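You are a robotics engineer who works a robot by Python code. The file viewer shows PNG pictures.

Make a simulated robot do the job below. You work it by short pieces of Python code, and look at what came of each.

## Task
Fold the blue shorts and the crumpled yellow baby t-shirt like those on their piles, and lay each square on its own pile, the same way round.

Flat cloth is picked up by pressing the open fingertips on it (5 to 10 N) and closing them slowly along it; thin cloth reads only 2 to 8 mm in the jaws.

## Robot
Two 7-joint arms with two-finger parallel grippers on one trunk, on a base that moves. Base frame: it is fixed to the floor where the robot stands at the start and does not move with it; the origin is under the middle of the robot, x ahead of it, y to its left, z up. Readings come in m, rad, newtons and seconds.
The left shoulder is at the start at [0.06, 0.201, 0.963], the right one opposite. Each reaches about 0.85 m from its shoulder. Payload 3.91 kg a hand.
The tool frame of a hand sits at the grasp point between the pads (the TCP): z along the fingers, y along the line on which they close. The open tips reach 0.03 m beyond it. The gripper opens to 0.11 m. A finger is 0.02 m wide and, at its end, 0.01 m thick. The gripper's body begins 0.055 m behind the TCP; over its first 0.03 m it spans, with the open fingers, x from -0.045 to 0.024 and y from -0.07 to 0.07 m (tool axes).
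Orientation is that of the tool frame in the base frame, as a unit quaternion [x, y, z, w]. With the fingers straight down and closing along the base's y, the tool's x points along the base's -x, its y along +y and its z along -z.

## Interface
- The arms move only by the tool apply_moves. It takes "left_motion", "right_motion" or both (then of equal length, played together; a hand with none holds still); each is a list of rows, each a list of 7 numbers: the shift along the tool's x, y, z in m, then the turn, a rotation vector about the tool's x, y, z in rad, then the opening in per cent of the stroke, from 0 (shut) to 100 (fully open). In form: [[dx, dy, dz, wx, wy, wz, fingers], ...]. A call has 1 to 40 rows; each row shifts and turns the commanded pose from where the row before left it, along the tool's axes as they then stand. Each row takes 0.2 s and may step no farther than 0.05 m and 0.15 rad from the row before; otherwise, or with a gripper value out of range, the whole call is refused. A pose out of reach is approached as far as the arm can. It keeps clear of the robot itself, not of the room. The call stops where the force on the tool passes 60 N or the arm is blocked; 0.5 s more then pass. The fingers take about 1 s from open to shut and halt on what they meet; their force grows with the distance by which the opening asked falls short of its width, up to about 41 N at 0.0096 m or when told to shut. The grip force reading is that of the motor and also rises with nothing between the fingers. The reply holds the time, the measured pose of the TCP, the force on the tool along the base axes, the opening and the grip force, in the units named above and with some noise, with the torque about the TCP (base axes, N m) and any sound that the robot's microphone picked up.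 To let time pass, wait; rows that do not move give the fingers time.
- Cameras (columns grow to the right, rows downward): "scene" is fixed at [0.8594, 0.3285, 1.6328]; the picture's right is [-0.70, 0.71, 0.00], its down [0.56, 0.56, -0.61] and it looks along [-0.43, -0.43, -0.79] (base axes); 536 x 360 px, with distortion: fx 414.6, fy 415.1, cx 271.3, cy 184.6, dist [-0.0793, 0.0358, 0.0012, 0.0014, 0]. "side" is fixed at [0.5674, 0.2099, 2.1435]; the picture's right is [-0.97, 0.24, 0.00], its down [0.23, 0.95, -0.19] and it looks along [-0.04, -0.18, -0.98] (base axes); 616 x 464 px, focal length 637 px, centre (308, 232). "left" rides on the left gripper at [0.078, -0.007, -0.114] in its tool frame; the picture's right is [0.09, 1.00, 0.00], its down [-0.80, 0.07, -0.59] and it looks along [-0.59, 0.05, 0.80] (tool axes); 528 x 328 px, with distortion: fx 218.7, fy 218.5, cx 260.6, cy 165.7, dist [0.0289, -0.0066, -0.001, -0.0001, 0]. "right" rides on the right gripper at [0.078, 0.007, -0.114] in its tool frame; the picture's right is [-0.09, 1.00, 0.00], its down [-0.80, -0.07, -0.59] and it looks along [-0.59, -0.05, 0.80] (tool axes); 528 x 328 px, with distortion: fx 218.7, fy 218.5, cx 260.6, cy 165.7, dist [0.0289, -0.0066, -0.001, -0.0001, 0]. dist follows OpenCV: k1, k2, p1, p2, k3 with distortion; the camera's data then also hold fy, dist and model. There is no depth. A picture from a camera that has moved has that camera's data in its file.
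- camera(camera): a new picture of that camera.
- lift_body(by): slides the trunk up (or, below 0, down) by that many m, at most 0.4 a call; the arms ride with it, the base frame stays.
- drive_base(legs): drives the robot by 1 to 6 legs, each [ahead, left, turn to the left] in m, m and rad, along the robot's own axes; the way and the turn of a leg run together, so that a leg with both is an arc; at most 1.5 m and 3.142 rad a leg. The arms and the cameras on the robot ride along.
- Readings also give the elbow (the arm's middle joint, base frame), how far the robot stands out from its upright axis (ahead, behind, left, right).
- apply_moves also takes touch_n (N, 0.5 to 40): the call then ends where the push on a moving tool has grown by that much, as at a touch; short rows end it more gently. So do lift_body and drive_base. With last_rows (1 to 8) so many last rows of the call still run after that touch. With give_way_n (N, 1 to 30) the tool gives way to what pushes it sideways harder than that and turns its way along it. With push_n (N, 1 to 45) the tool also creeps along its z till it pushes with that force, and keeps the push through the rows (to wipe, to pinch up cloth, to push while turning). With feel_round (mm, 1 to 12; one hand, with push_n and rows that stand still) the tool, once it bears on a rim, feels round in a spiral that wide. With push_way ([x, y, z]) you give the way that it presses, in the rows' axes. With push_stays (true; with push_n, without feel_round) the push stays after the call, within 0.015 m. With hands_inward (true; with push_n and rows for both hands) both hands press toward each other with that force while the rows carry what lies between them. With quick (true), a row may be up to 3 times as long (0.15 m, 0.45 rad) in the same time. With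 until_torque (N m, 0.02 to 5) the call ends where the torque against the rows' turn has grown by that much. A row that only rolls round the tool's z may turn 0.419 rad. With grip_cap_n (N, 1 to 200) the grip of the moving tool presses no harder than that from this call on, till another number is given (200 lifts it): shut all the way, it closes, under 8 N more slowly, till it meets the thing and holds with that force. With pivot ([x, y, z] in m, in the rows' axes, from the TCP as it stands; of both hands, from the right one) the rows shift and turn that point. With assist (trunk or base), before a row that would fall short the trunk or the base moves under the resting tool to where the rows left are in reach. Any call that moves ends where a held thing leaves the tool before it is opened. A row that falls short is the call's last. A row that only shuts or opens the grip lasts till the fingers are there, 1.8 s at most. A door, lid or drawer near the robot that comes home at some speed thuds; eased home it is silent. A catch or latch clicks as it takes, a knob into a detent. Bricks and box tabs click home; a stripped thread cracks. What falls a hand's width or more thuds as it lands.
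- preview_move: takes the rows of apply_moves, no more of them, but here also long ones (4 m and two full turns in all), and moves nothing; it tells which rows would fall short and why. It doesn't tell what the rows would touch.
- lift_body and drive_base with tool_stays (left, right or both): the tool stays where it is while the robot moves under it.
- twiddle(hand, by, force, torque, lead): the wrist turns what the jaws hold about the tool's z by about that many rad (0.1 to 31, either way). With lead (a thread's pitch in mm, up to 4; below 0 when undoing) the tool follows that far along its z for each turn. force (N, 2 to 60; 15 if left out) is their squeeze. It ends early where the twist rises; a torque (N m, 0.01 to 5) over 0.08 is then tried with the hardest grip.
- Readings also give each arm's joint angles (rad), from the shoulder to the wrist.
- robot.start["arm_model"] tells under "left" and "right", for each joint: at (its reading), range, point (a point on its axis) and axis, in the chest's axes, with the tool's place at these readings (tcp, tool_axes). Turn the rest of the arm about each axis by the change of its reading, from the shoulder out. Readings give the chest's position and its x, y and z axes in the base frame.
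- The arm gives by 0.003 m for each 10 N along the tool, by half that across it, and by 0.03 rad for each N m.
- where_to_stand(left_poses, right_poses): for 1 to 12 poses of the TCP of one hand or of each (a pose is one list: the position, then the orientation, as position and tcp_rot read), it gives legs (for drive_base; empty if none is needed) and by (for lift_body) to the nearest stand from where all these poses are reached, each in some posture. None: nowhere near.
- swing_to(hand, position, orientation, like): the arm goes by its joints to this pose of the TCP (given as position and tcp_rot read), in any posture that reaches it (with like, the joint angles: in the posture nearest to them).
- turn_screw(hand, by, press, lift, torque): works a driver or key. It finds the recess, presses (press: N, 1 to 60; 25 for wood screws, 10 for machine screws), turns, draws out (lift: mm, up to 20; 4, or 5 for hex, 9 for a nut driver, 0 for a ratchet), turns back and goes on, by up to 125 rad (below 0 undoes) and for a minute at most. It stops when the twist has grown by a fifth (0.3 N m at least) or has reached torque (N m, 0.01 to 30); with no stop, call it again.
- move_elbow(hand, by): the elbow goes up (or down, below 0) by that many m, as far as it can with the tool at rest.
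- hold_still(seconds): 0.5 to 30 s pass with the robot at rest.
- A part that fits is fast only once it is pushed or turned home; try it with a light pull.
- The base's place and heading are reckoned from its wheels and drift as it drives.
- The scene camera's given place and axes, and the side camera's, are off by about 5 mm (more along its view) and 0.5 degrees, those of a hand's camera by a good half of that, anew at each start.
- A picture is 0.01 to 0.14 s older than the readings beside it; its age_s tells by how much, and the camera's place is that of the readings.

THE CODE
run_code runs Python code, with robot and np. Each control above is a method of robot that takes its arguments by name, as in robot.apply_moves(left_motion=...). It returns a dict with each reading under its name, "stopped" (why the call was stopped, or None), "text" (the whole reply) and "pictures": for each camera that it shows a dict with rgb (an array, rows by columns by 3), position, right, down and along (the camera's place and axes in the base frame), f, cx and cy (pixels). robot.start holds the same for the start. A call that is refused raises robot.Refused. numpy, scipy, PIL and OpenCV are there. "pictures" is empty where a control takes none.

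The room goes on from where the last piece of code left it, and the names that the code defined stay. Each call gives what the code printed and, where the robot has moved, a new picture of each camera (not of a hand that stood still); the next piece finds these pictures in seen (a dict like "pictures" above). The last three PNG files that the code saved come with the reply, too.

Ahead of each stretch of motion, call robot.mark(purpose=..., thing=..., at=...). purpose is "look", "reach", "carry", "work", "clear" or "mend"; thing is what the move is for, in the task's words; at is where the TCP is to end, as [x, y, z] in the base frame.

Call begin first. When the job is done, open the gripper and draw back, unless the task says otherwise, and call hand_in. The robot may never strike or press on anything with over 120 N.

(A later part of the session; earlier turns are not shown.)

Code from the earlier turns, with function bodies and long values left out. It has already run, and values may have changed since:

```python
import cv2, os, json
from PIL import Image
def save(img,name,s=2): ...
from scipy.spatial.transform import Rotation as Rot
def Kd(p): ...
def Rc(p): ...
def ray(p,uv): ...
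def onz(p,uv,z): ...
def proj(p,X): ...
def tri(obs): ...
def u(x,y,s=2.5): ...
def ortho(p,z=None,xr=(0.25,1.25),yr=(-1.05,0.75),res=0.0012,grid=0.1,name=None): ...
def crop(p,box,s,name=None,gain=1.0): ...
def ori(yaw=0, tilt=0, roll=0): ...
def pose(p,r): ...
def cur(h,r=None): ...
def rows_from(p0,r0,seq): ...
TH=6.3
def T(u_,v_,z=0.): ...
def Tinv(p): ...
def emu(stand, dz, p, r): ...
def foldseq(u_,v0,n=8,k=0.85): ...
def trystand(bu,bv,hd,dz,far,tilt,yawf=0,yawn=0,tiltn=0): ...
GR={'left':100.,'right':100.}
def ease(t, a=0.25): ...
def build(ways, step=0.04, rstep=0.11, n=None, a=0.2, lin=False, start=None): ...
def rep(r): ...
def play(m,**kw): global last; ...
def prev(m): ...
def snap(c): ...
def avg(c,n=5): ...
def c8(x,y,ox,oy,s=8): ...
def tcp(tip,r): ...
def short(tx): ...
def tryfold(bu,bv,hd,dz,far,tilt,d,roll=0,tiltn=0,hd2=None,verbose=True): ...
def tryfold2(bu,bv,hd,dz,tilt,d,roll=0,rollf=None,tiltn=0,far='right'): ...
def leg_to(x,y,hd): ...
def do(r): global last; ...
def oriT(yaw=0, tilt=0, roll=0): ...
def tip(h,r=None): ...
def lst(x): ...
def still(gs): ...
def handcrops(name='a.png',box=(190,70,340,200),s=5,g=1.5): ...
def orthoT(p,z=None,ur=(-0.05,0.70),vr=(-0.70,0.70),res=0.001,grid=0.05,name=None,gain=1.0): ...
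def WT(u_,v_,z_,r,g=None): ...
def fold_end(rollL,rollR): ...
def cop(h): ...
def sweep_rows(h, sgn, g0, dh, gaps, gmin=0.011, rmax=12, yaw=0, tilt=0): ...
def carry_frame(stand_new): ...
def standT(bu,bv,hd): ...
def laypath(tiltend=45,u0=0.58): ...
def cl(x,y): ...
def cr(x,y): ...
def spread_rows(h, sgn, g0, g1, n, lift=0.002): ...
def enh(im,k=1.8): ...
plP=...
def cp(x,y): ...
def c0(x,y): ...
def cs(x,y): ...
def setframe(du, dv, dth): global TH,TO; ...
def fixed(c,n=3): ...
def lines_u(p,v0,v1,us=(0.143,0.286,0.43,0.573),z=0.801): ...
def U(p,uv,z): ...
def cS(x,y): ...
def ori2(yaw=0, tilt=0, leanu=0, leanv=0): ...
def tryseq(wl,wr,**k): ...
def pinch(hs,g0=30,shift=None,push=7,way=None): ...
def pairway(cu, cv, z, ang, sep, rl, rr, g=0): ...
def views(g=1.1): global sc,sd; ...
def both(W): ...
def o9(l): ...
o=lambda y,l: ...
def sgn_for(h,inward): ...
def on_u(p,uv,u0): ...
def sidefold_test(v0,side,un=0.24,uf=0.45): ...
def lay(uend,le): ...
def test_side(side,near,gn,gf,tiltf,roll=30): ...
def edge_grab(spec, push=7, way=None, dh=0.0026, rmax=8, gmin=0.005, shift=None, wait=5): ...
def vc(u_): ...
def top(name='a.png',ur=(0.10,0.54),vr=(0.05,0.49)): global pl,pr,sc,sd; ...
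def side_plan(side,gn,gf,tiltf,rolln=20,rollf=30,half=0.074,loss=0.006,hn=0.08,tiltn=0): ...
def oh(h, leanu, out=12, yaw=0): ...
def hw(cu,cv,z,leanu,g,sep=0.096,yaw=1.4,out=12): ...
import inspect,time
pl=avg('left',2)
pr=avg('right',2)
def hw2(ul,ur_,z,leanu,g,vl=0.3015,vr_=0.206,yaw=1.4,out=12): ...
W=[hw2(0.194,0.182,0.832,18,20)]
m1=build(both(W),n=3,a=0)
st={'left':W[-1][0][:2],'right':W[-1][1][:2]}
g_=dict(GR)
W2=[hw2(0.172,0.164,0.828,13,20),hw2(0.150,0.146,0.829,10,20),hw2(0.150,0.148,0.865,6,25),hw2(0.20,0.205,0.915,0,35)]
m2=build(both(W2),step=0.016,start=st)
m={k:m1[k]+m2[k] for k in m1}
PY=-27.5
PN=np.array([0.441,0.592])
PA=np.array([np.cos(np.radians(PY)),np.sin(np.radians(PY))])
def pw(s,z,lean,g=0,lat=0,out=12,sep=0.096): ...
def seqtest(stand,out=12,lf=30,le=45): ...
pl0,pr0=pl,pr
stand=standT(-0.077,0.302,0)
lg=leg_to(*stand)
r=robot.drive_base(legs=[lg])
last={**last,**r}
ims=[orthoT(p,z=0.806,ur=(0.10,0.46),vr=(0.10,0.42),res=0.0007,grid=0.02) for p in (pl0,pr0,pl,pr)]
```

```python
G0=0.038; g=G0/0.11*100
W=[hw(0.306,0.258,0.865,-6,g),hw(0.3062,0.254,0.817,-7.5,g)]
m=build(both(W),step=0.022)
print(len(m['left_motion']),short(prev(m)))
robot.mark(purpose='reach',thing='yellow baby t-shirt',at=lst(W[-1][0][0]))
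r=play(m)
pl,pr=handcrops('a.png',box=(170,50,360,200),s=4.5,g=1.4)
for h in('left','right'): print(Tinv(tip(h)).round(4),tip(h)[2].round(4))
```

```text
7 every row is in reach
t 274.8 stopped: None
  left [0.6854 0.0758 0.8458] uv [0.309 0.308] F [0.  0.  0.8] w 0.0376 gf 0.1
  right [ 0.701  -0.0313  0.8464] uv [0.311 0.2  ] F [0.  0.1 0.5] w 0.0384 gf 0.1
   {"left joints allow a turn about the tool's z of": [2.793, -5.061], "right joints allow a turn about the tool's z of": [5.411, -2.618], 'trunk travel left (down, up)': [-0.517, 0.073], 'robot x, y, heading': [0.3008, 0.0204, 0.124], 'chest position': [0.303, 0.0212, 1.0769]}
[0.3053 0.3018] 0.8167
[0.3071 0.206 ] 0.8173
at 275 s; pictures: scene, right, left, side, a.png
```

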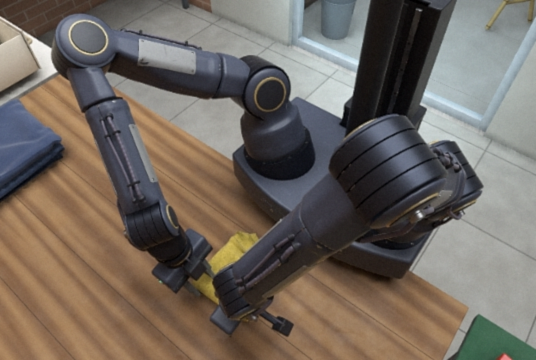

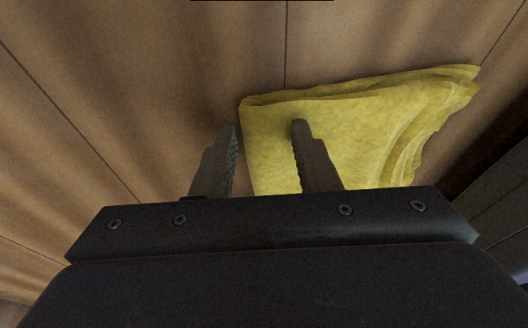

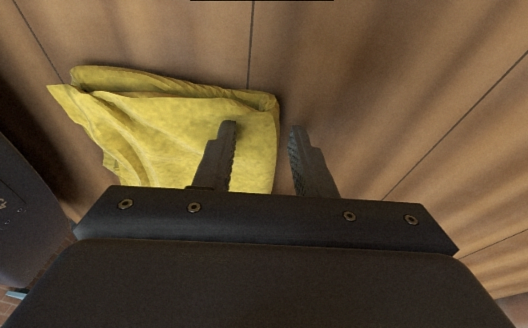

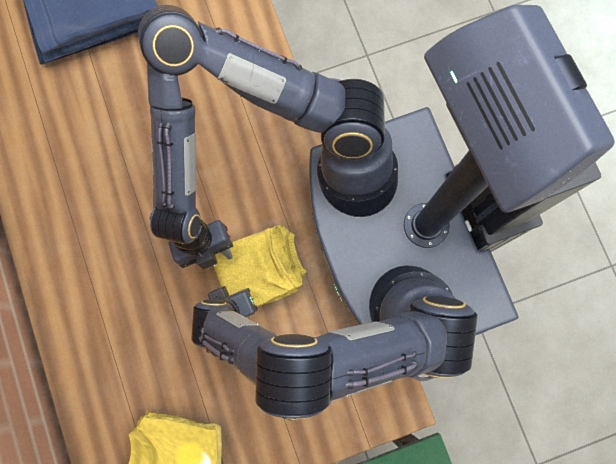

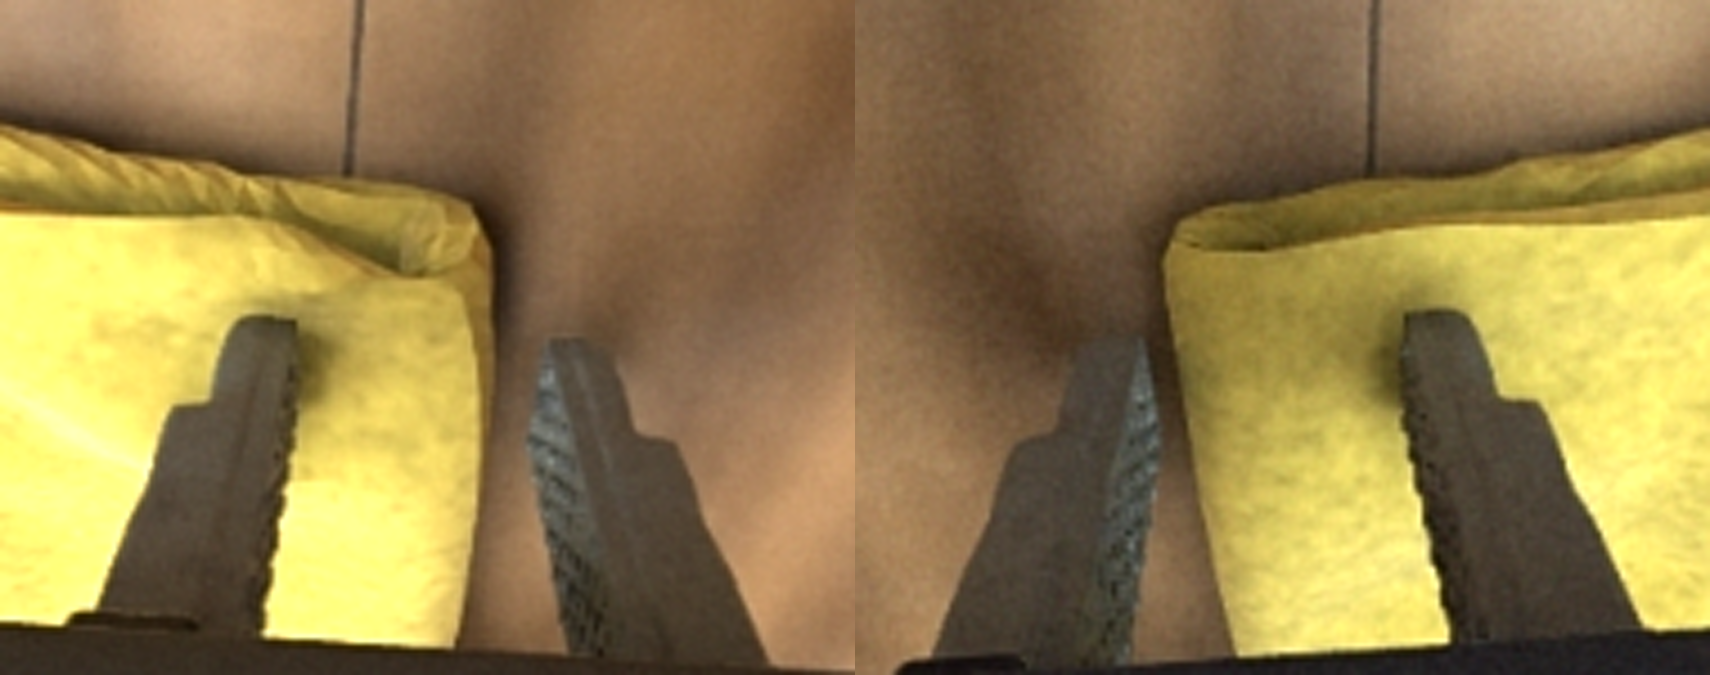

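```python
robot.mark(purpose='reach',thing='yellow baby t-shirt',at=lst(T(0.295,0.308,0.838)))
r=edge_grab({'left':((-1,0),0.038),'right':((-1,0),0.038)},way=[0.2,0,0.98],dh=0.0065,rmax=16,gmin=0.010,shift={'right':(0.002,0)})
pl,pr=handcrops('a.png',box=(150,30,380,200),s=3.8,g=1.4)
```

```text
t 282.9 stopped: None
  left [0.674  0.074  0.8369] uv [0.298 0.308] F [ 1.7 -0.5  6.7] w 0.0087 gf 13.6
  right [ 0.6925 -0.0327  0.8365] uv [0.302 0.2  ] F [1.8 1.1 6.8] w 0.0076 gf 12.4
   {"left joints allow a turn about the tool's z of": [2.793, -5.061], "right joints allow a turn about the tool's z of": [5.236, -2.443], 'trunk travel left (down, up)': [-0.517, 0.073], 'robot x, y, heading': [0.3009, 0.0204, 0.124], 'chest position': [0.303, 0.0212, 1.0769]}
left tip [0.2898 0.3013] 0.8086
right tip [0.2942 0.2057] 0.8083
at 283 s; pictures: scene, right, left, side, a.png
```

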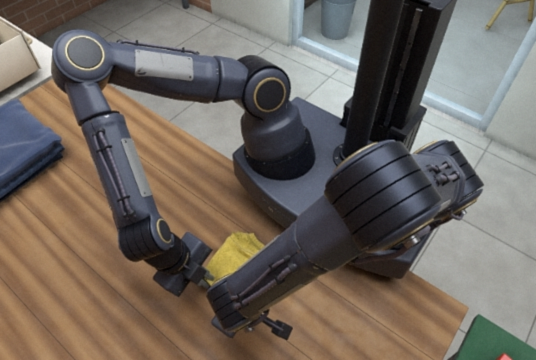

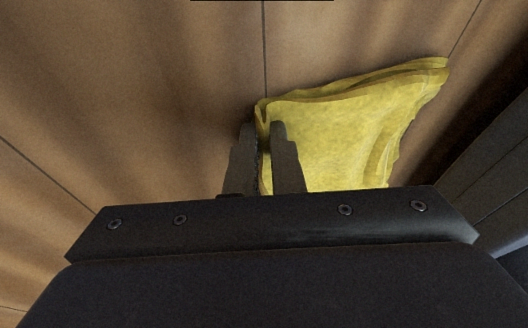

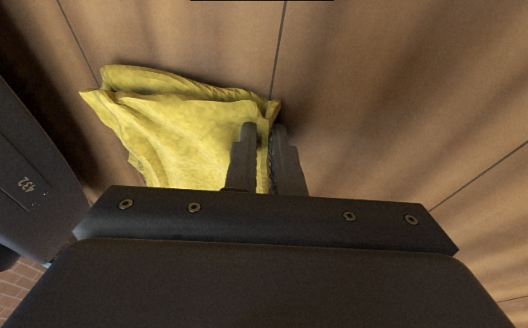

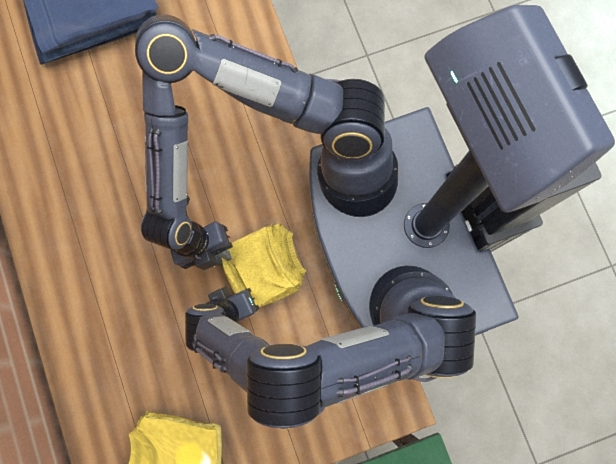

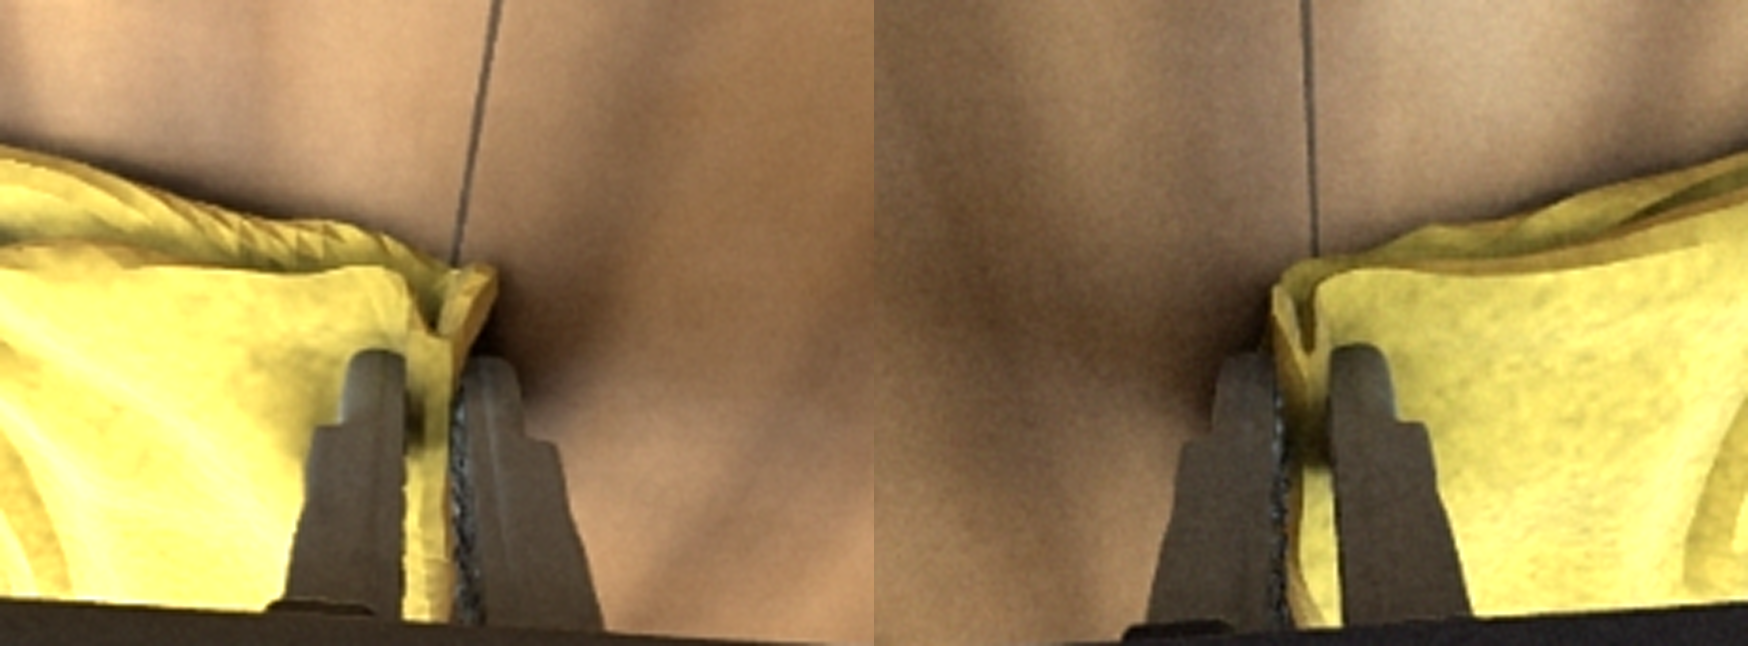

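```python
def hw3(cu,cv,z,leanu,g=0,yaw=1.4,sep=0.0957,out=12,da=1.2,dz=0):
    a,b=pairway(cu,cv,z,yaw+da,sep,oh('left',leanu,out,yaw),oh('right',leanu,out,yaw),g)
    return (a[0]+[0,0,dz/2],*a[1:]),(b[0]-[0,0,dz/2],*b[1:])
W=[hw3(0.286,0.2535,0.86,-12),hw3(0.285,0.255,0.94,-3),hw3(0.315,0.275,1.01,6,yaw=-3),hw3(0.39,0.34,1.04,14,yaw=-12)]
m=build(both(W),step=0.024)
for k in m: m[k]=still([0,0])+m[k]
print(len(m['left_motion']),short(prev(m)))
robot.mark(purpose='carry',thing='yellow baby t-shirt',at=lst(W[-1][0][0]))
r=play(m)
pl=avg('left',2); pr=avg('right',2); sc=fixed('scene',4); sd=fixed('side',4)
Image.fromarray(np.hstack([crop(pl,(110,0,410,220),3,None,1.1),crop(pr,(110,0,410,220),3,None,1.1)])).save('a.png')
crop(sc,(80,160,380,360),4,'b.png',1.2);
```

```text
19 every row is in reach
t 287.6 stopped: None
  left [0.7569 0.1729 1.0652] uv [0.392 0.395] F [-0.1 -0.5 -0.2] w 0.0072 gf 8.9
  right [0.7516 0.0649 1.0661] uv [0.373 0.289] F [0. 0. 0.] w 0.0072 gf 11.6
   {"left joints allow a turn about the tool's z of": [1.745, -5.411], "right joints allow a turn about the tool's z of": [4.712, -2.967], 'trunk travel left (down, up)': [-0.517, 0.073], 'robot x, y, heading': [0.3008, 0.0204, 0.124], 'chest position': [0.3027, 0.0218, 1.077]}
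at 289 s; pictures: scene, right, left, side, a.png, b.png
```

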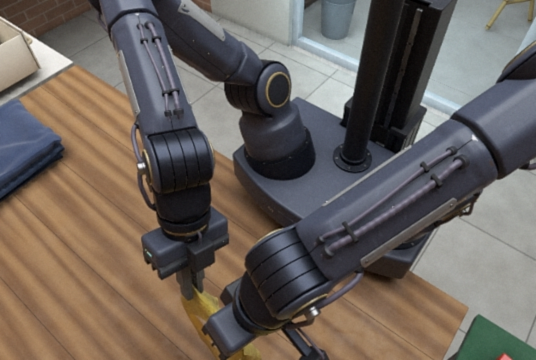

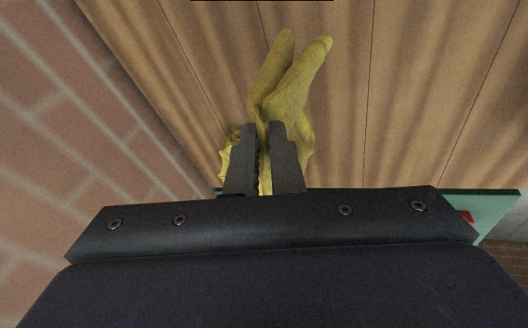

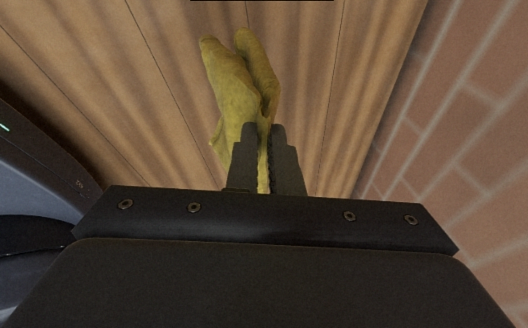

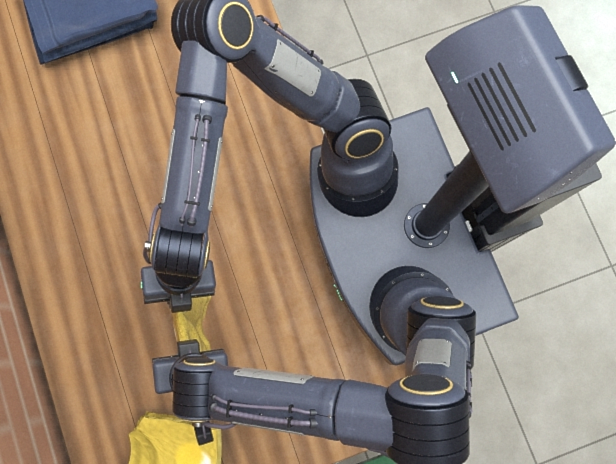

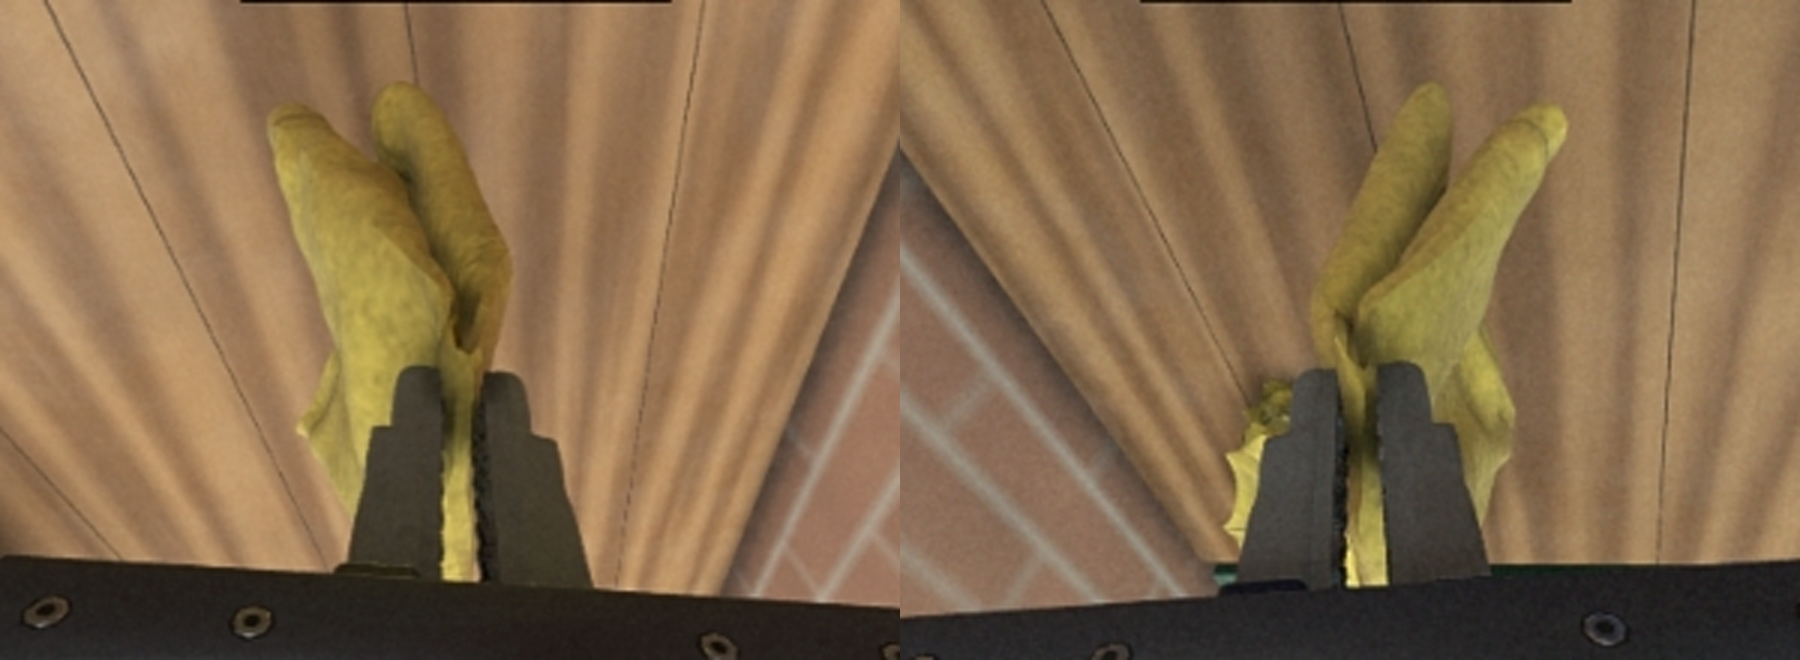

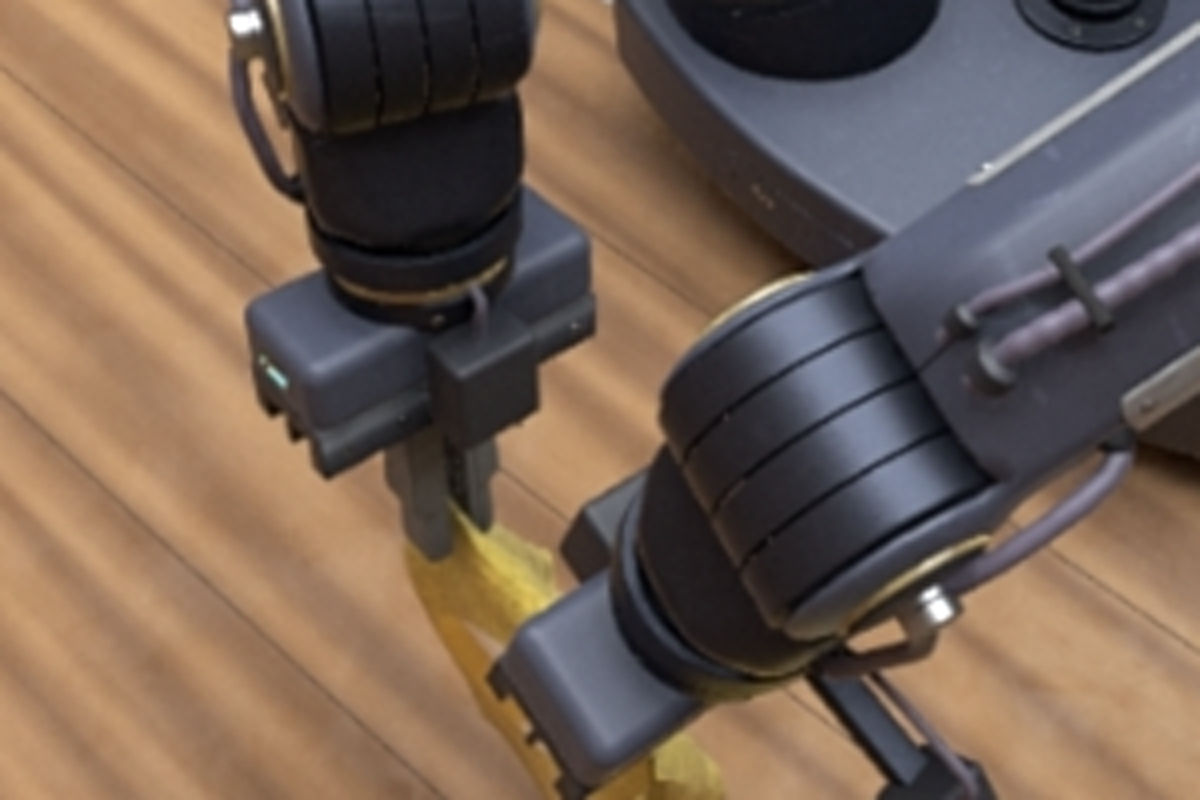

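```python
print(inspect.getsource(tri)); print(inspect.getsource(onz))
def rel(P,yaw=-12):
    c=(tip('left')+tip('right'))/2; d=Rot.from_euler('z',-(TH+yaw),degrees=True).apply(np.array(P)-c); return d.round(3)
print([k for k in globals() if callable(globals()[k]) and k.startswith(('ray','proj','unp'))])
orthoT(sd,z=0.85,ur=(0.35,0.68),vr=(0.40,0.72),res=0.0004,grid=0.02,name='a.png');
```

```text
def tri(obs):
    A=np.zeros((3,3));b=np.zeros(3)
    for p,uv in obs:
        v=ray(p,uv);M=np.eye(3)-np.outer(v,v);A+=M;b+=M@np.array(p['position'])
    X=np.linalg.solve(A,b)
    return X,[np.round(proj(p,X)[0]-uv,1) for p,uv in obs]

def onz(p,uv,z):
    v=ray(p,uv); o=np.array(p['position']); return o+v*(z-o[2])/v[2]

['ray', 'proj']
at 289 s; pictures: a.png
```

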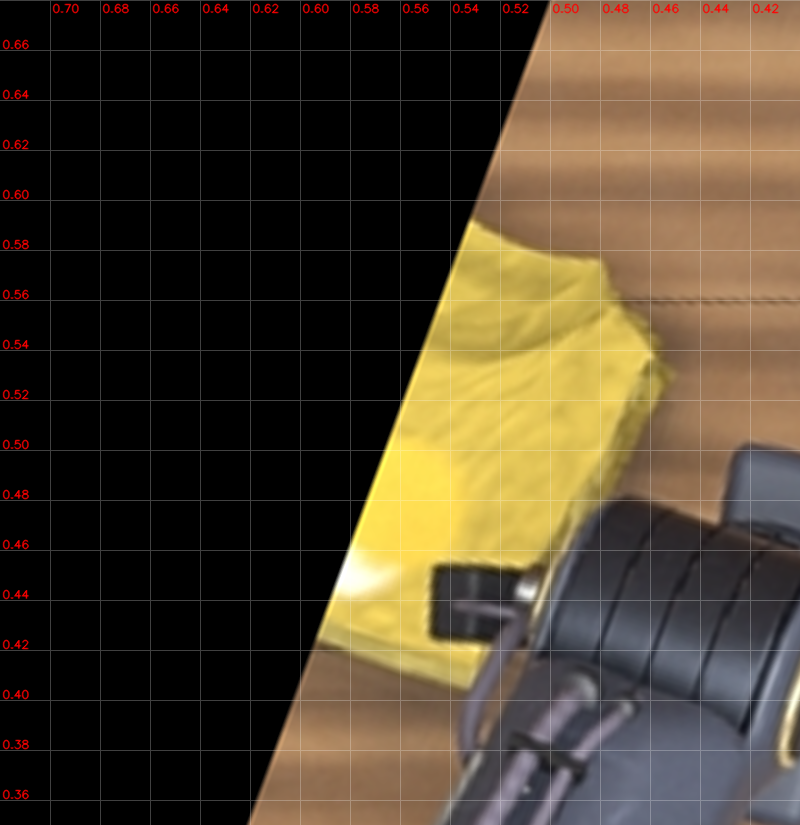

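```python
for nm,a,b in [('hem L',(207,36),(313,146)),('hem R',(210,143),(327,36))]:
    X,e=tri([(pl,np.array(a,float)),(pr,np.array(b,float))]); print(nm,rel(X),e)
def onlat(p,uv,lat,yaw=-12):
    c=(tip('left')+tip('right'))/2; n=Rot.from_euler('z',TH+yaw,degrees=True).apply([0,1,0]); v=ray(p,np.array(uv,float)); o=np.array(p['position'])
    return rel(o+v*((c-o)@n+lat)/(v@n),yaw)
for nm,p,uv,lat in [('L hem',pl,(207,35),0.068),('L neck',pl,(243,28),0.072),('R hem',pr,(327,35),-0.07),('R neck',pr,(287,28),-0.072)]:
    print(nm,onlat(p,uv,lat))
print(rel(pl['position']),rel(pr['position']))
# right hand camera: the pile's corner
Image.fromarray(np.hstack([crop(pl,(170,0,350,200),4.5,None,1.3),crop(pr,(190,0,370,200),4.5,None,1.3)])).save('a.png')
```

```text
hem L [-0.034  0.072 -0.122] [array([-4.7,  0.1]), array([-3.1, -0.1])]
hem R [-0.039 -0.071 -0.127] [array([ 0.3, -0.1]), array([ 0.4, -0. ])]
L hem [-0.029  0.068 -0.138]
L neck [ 0.01   0.072 -0.148]
R hem [-0.038 -0.07  -0.133]
R neck [ 0.004 -0.072 -0.149]
[-0.038  0.154  0.118] [-0.034 -0.154  0.119]
at 289 s; pictures: a.png
```

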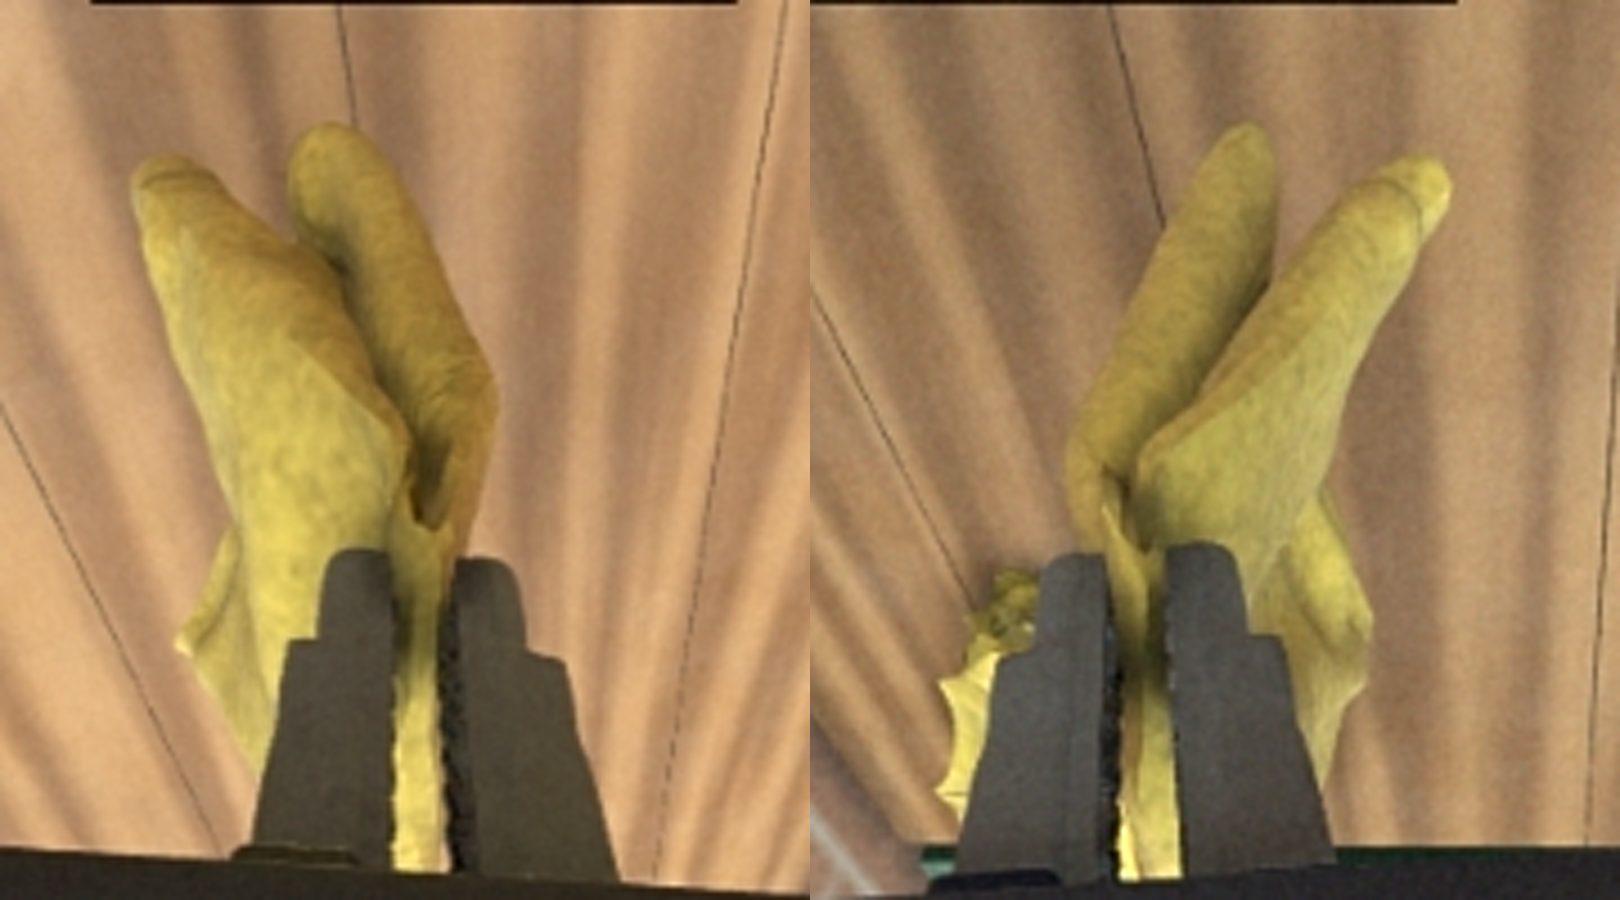

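```python
PN=np.array([0.439,0.594])
def pw3(s,z,lean,g=0,lat=0,yaw=None,**k):
    c=PN+PA*s+np.array([-PA[1],PA[0]])*lat
    return hw3(c[0],c[1],z,lean,g,yaw=(PY-0.5 if yaw is None else yaw),**k)
W=[hw3(0.52,0.44,1.045,24,yaw=-22),pw3(0.208,1.025,31)]
m=build(both(W),step=0.026)
print(len(m['left_motion']),short(prev(m)))
Wn=[pw3(0.205,0.975,33),pw3(0.15,0.975,36),pw3(0.07,0.94,42),pw3(0.025,0.87,48)]
print(tryseq([w[0] for w in W+Wn],[w[1] for w in W+Wn]))
if prev(m).startswith('every'):
    robot.mark(purpose='carry',thing='yellow baby t-shirt',at=lst(W[-1][0][0]))
    r=play(m)
    pl=avg('left',3); pr=avg('right',3); sd=fixed('side',4)
    Image.fromarray(np.hstack([crop(pl,(90,0,400,220),3,None,1.2),crop(pr,(130,0,440,220),3,None,1.2)])).save('a.png')
    ims=[orthoT(p,z=0.85,ur=(0.38,0.72),vr=(0.38,0.70),res=0.0005,grid=0.02) for p in (pl,pr)]
    Image.fromarray(np.hstack(ims)).save('b.png')
```

```text
15 every row is in reach
every row is in reach
t 296.6 stopped: None
  left [0.9778 0.3594 1.0498] uv [0.635 0.553] F [-0.4 -0.7 -0.2] w 0.0072 gf 8.3
  right [0.9416 0.2578 1.0501] uv [0.586 0.456] F [ 0.2  0.  -0.1] w 0.0072 gf 10.3
   {"left joints allow a turn about the tool's z of": [0.698, -5.585], "right joints allow a turn about the tool's z of": [3.316, -2.618], 'trunk travel left (down, up)': [-0.517, 0.073], 'robot x, y, heading': [0.3008, 0.0204, 0.124], 'chest position': [0.3038, 0.0231, 1.0769]}
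at 297 s; pictures: scene, right, left, side, a.png, b.png
```

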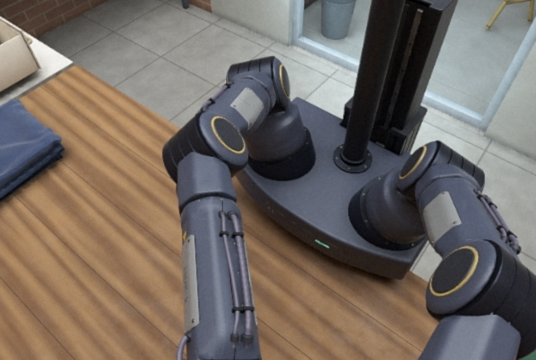

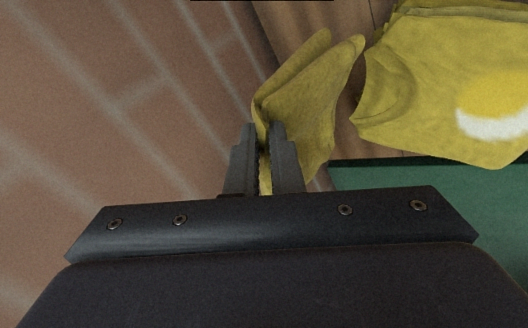

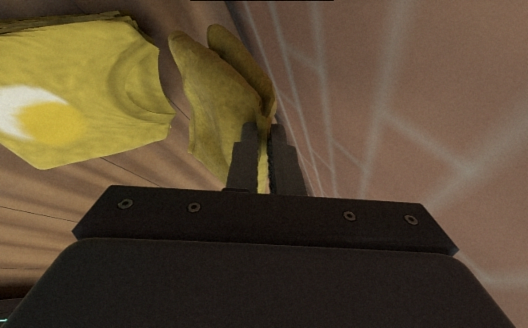

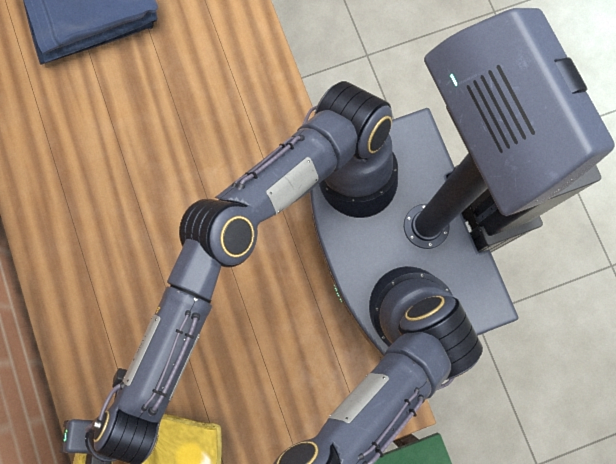

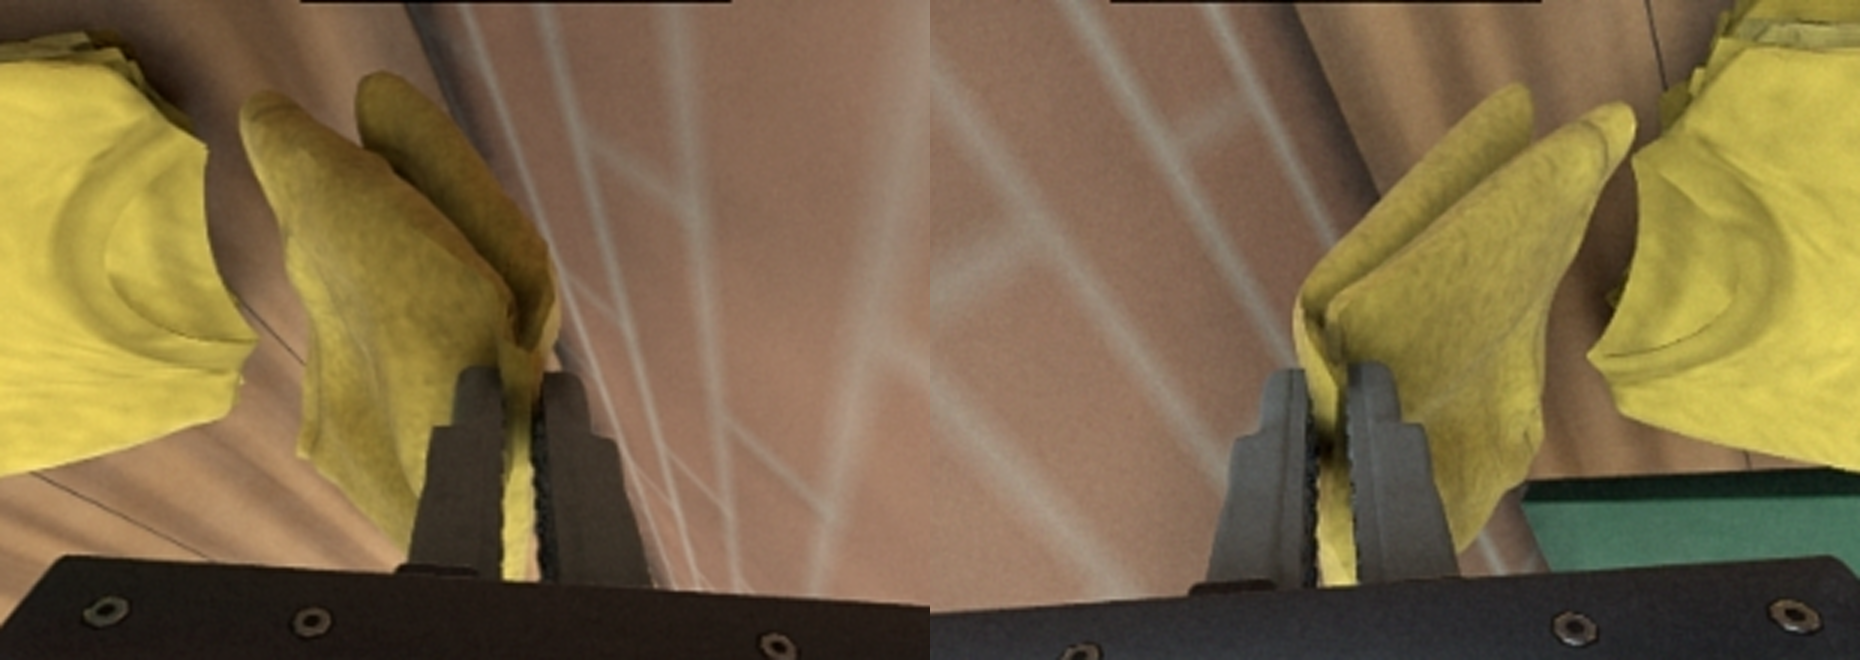

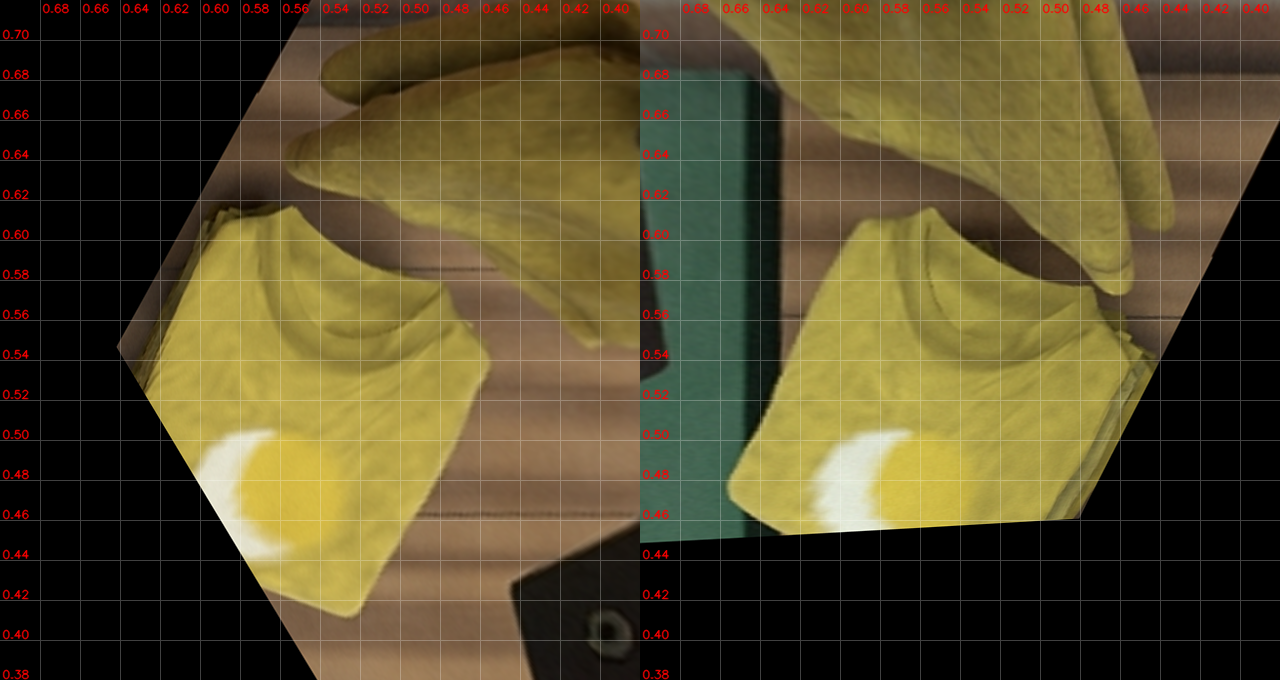

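```python
PY=-27.0; PN=np.array([0.438,0.5925]); PA=np.array([np.cos(np.radians(PY)),np.sin(np.radians(PY))]); PL=np.array([-PA[1],PA[0]])
def pc(X): q=Tinv(np.array(X))-PN; return np.array([q@PA,q@PL,X[2]]).round(4)
for nm,a,b in [('hem L',(173,34),(330,153)),('hem R',(191,152),(361,37))]:
    X,e=tri([(pl,np.array(a,float)),(pr,np.array(b,float))]); print(nm,pc(X),e)
for nm,a,b in [('pile collar L',(159,49),(349.3,118.7)),('pile collar R',(175,114),(364.3,52.3))]:
    X,e=tri([(pl,np.array(a,float)),(pr,np.array(b,float))]); print(nm,pc(X),e)
for nm,uv in [('shL',(0.610,0.588)),('shR',(0.541,0.456)),('nL',(0.473,0.656)),('nR',(0.412,0.524))]: print(nm,pc(T(*uv,0.85)))
print(pc(tip('left')),pc(tip('right')))
for nm,p,uv,lat in [('L hem',pl,(174,32),0.070),('L neck',pl,(216,25),0.072),('R hem',pr,(360,35),-0.07),('R neck',pr,(325,28),-0.072)]:
    print(nm,onlat(p,uv,lat,PY))
def orthoP(p,z=0.85,sr=(-0.06,0.25),lr=(-0.13,0.13),res=0.0005,grid=0.02,gain=1.0):
    S,L=np.meshgrid(np.arange(sr[1],sr[0],-res),np.arange(lr[1],lr[0],-res),indexing='ij')
    U=PN[0]+S*PA[0]+L*PL[0]; V=PN[1]+S*PA[1]+L*PL[1]
    o=T(0,0,z); eu=T(1,0,z)-o; ev=T(0,1,z)-o
    P=o+U.reshape(-1,1)*eu+V.reshape(-1,1)*ev
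    uv=proj(p,P).astype(np.float32)
    im=cv2.remap(p['rgb'],uv[:,0].reshape(S.shape),uv[:,1].reshape(S.shape),cv2.INTER_CUBIC)
    im=np.ascontiguousarray(np.clip(im.astype(np.float32)*gain,0,255).astype(np.uint8))
    px=lambda s,l:(int(round((lr[1]-l)/res)),int(round((sr[1]-s)/res)))
    if grid:
        ov=im.copy()
        for x in np.arange(np.ceil(sr[0]/grid-1e-6)*grid,sr[1],grid): cv2.line(ov,px(x,lr[1]),px(x,lr[0]),(255,255,255),1)
        for y in np.arange(np.ceil(lr[0]/grid-1e-6)*grid,lr[1],grid): cv2.line(ov,px(sr[1],y),px(sr[0],y),(255,255,255),1)
        im=cv2.addWeighted(im,0.8,ov,0.2,0)
        for x in np.arange(np.ceil(sr[0]/grid-1e-6)*grid,sr[1],grid): cv2.putText(im,'%.2f'%x,(2,px(x,0)[1]-2),0,0.38,(255,0,0),1,cv2.LINE_AA)
        for y in np.arange(np.ceil(lr[0]/grid-1e-6)*grid,lr[1],grid): cv2.putText(im,'%.2f'%y,(px(0,y)[0]-12,12),0,0.35,(255,0,0),1,cv2.LINE_AA)
    if 'OUT' in globals(): cv2.polylines(im,[np.array([px(*q) for q in OUT],np.int32)],True,(255,0,255),1,cv2.LINE_AA)
    return im
OUT=[pc(T(*uv,0.85))[:2] for uv in [(0.473,0.656),(0.610,0.588),(0.616,0.554),(0.586,0.518),(0.577,0.476),(0.541,0.456),(0.412,0.524),(0.437,0.593)]]
plB,prB=pl,pr
Image.fromarray(np.hstack([orthoP(p,gain=1.2) for p in (pl,pr,plP)])).save('a.png')
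```

```text
hem L [0.1847 0.0758 0.8978] [array([-1.9,  0. ]), array([-1.2, -0.2])]
hem R [ 0.1763 -0.0733  0.8973] [array([-0.7,  0.1]), array([-1.1, -0. ])]
pile collar L [0.1762 0.0464 0.8511] [array([-1.2,  0.1]), array([-0.9, -0.1])]
pile collar R [ 0.1764 -0.0414  0.8481] [array([ 0.2, -0. ]), array([ 0.3, -0. ])]
shL [0.1553 0.0741 0.85  ]
shR [ 0.1537 -0.0749  0.85  ]
nL [0.0024 0.0725 0.85  ]
nR [ 0.0079 -0.0728  0.85  ]
[0.2085 0.0473 1.0246] [ 0.2091 -0.0481  1.025 ]
L hem [-0.017  0.07  -0.149]
L neck [ 0.028  0.072 -0.151]
R hem [-0.03  -0.07  -0.141]
R neck [ 0.006 -0.072 -0.148]
at 297 s; pictures: a.png
```

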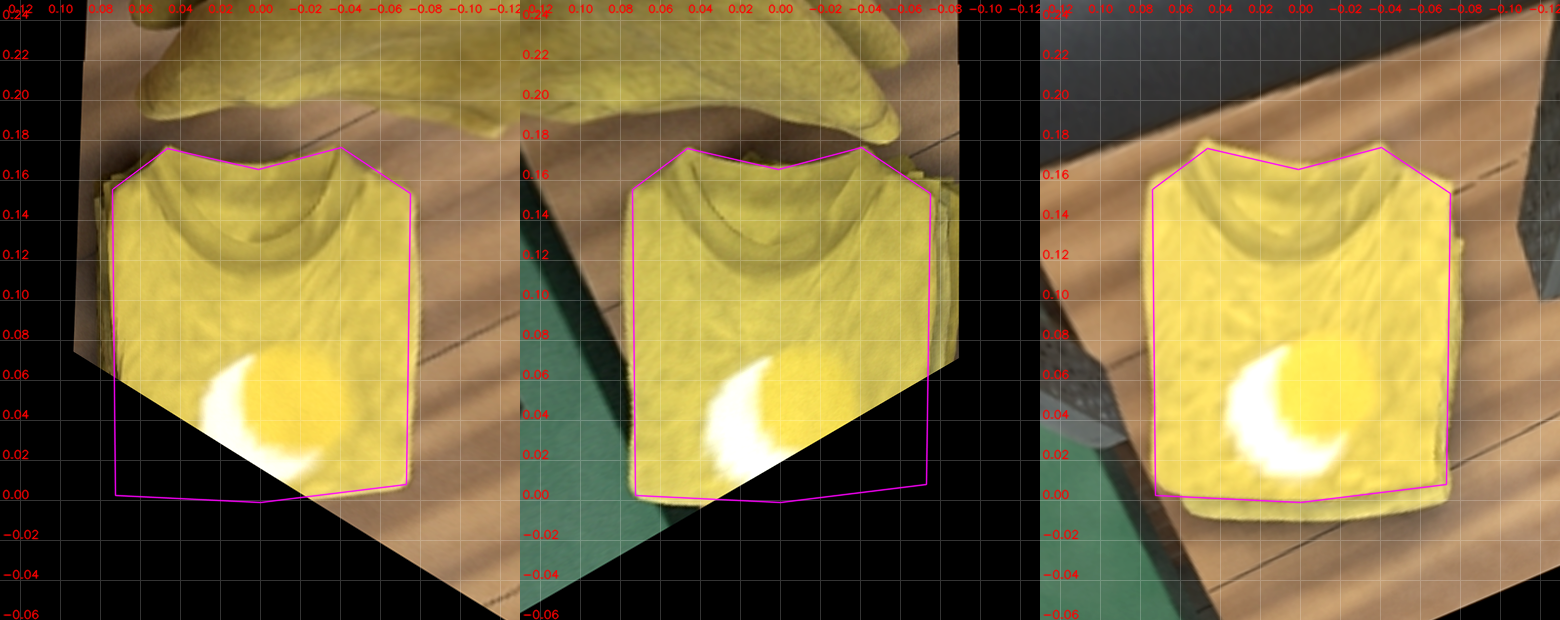

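```python
W=[pw3(0.201,0.990,32),pw3(0.185,0.976,33),pw3(0.150,0.972,36),pw3(0.105,0.958,40),pw3(0.062,0.925,45),pw3(0.040,0.887,49)]
m=build(both(W),step=0.013,a=0.12)
print(len(m['left_motion']),short(prev(m)))
def pview(sr=(-0.06,0.25),z=0.862):
    global pl,pr,sd
    pl=avg('left',3); pr=avg('right',3); sd=fixed('side',4)
    Image.fromarray(np.hstack([crop(pl,(130,0,440,220),3,None,1.2),crop(pr,(90,0,400,220),3,None,1.2)])).save('a.png')
    Image.fromarray(np.hstack([orthoP(p,z=z,gain=g_,sr=sr) for p,g_ in ((pl,1.1),(pr,1.1),(sd,1.0))])).save('b.png')
    print(pc(tip('left')),pc(tip('right')))
if prev(m).startswith('every'):
    robot.mark(purpose='carry',thing='yellow baby t-shirt',at=lst(W[-1][0][0]))
    r=play(m); pview()
```

```text
22 every row is in reach
t 301.9 stopped: None
  left [0.8117 0.4196 0.906 ] uv [0.478 0.633] F [-0.1 -1.5  0.5] w 0.0072 gf 7.4
  right [0.7753 0.3163 0.9062] uv [0.429 0.535] F [0.6 0.5 0.2] w 0.0072 gf 10.1
   {"left joints allow a turn about the tool's z of": [0.873, -6.283], "right joints allow a turn about the tool's z of": [2.269, -3.491], 'trunk travel left (down, up)': [-0.517, 0.073], 'robot x, y, heading': [0.3008, 0.0204, 0.124], 'chest position': [0.3026, 0.0238, 1.0768]}
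[0.0389 0.0479 0.8867] [ 0.0396 -0.0491  0.8869]
at 303 s; pictures: scene, right, left, side, a.png, b.png
```

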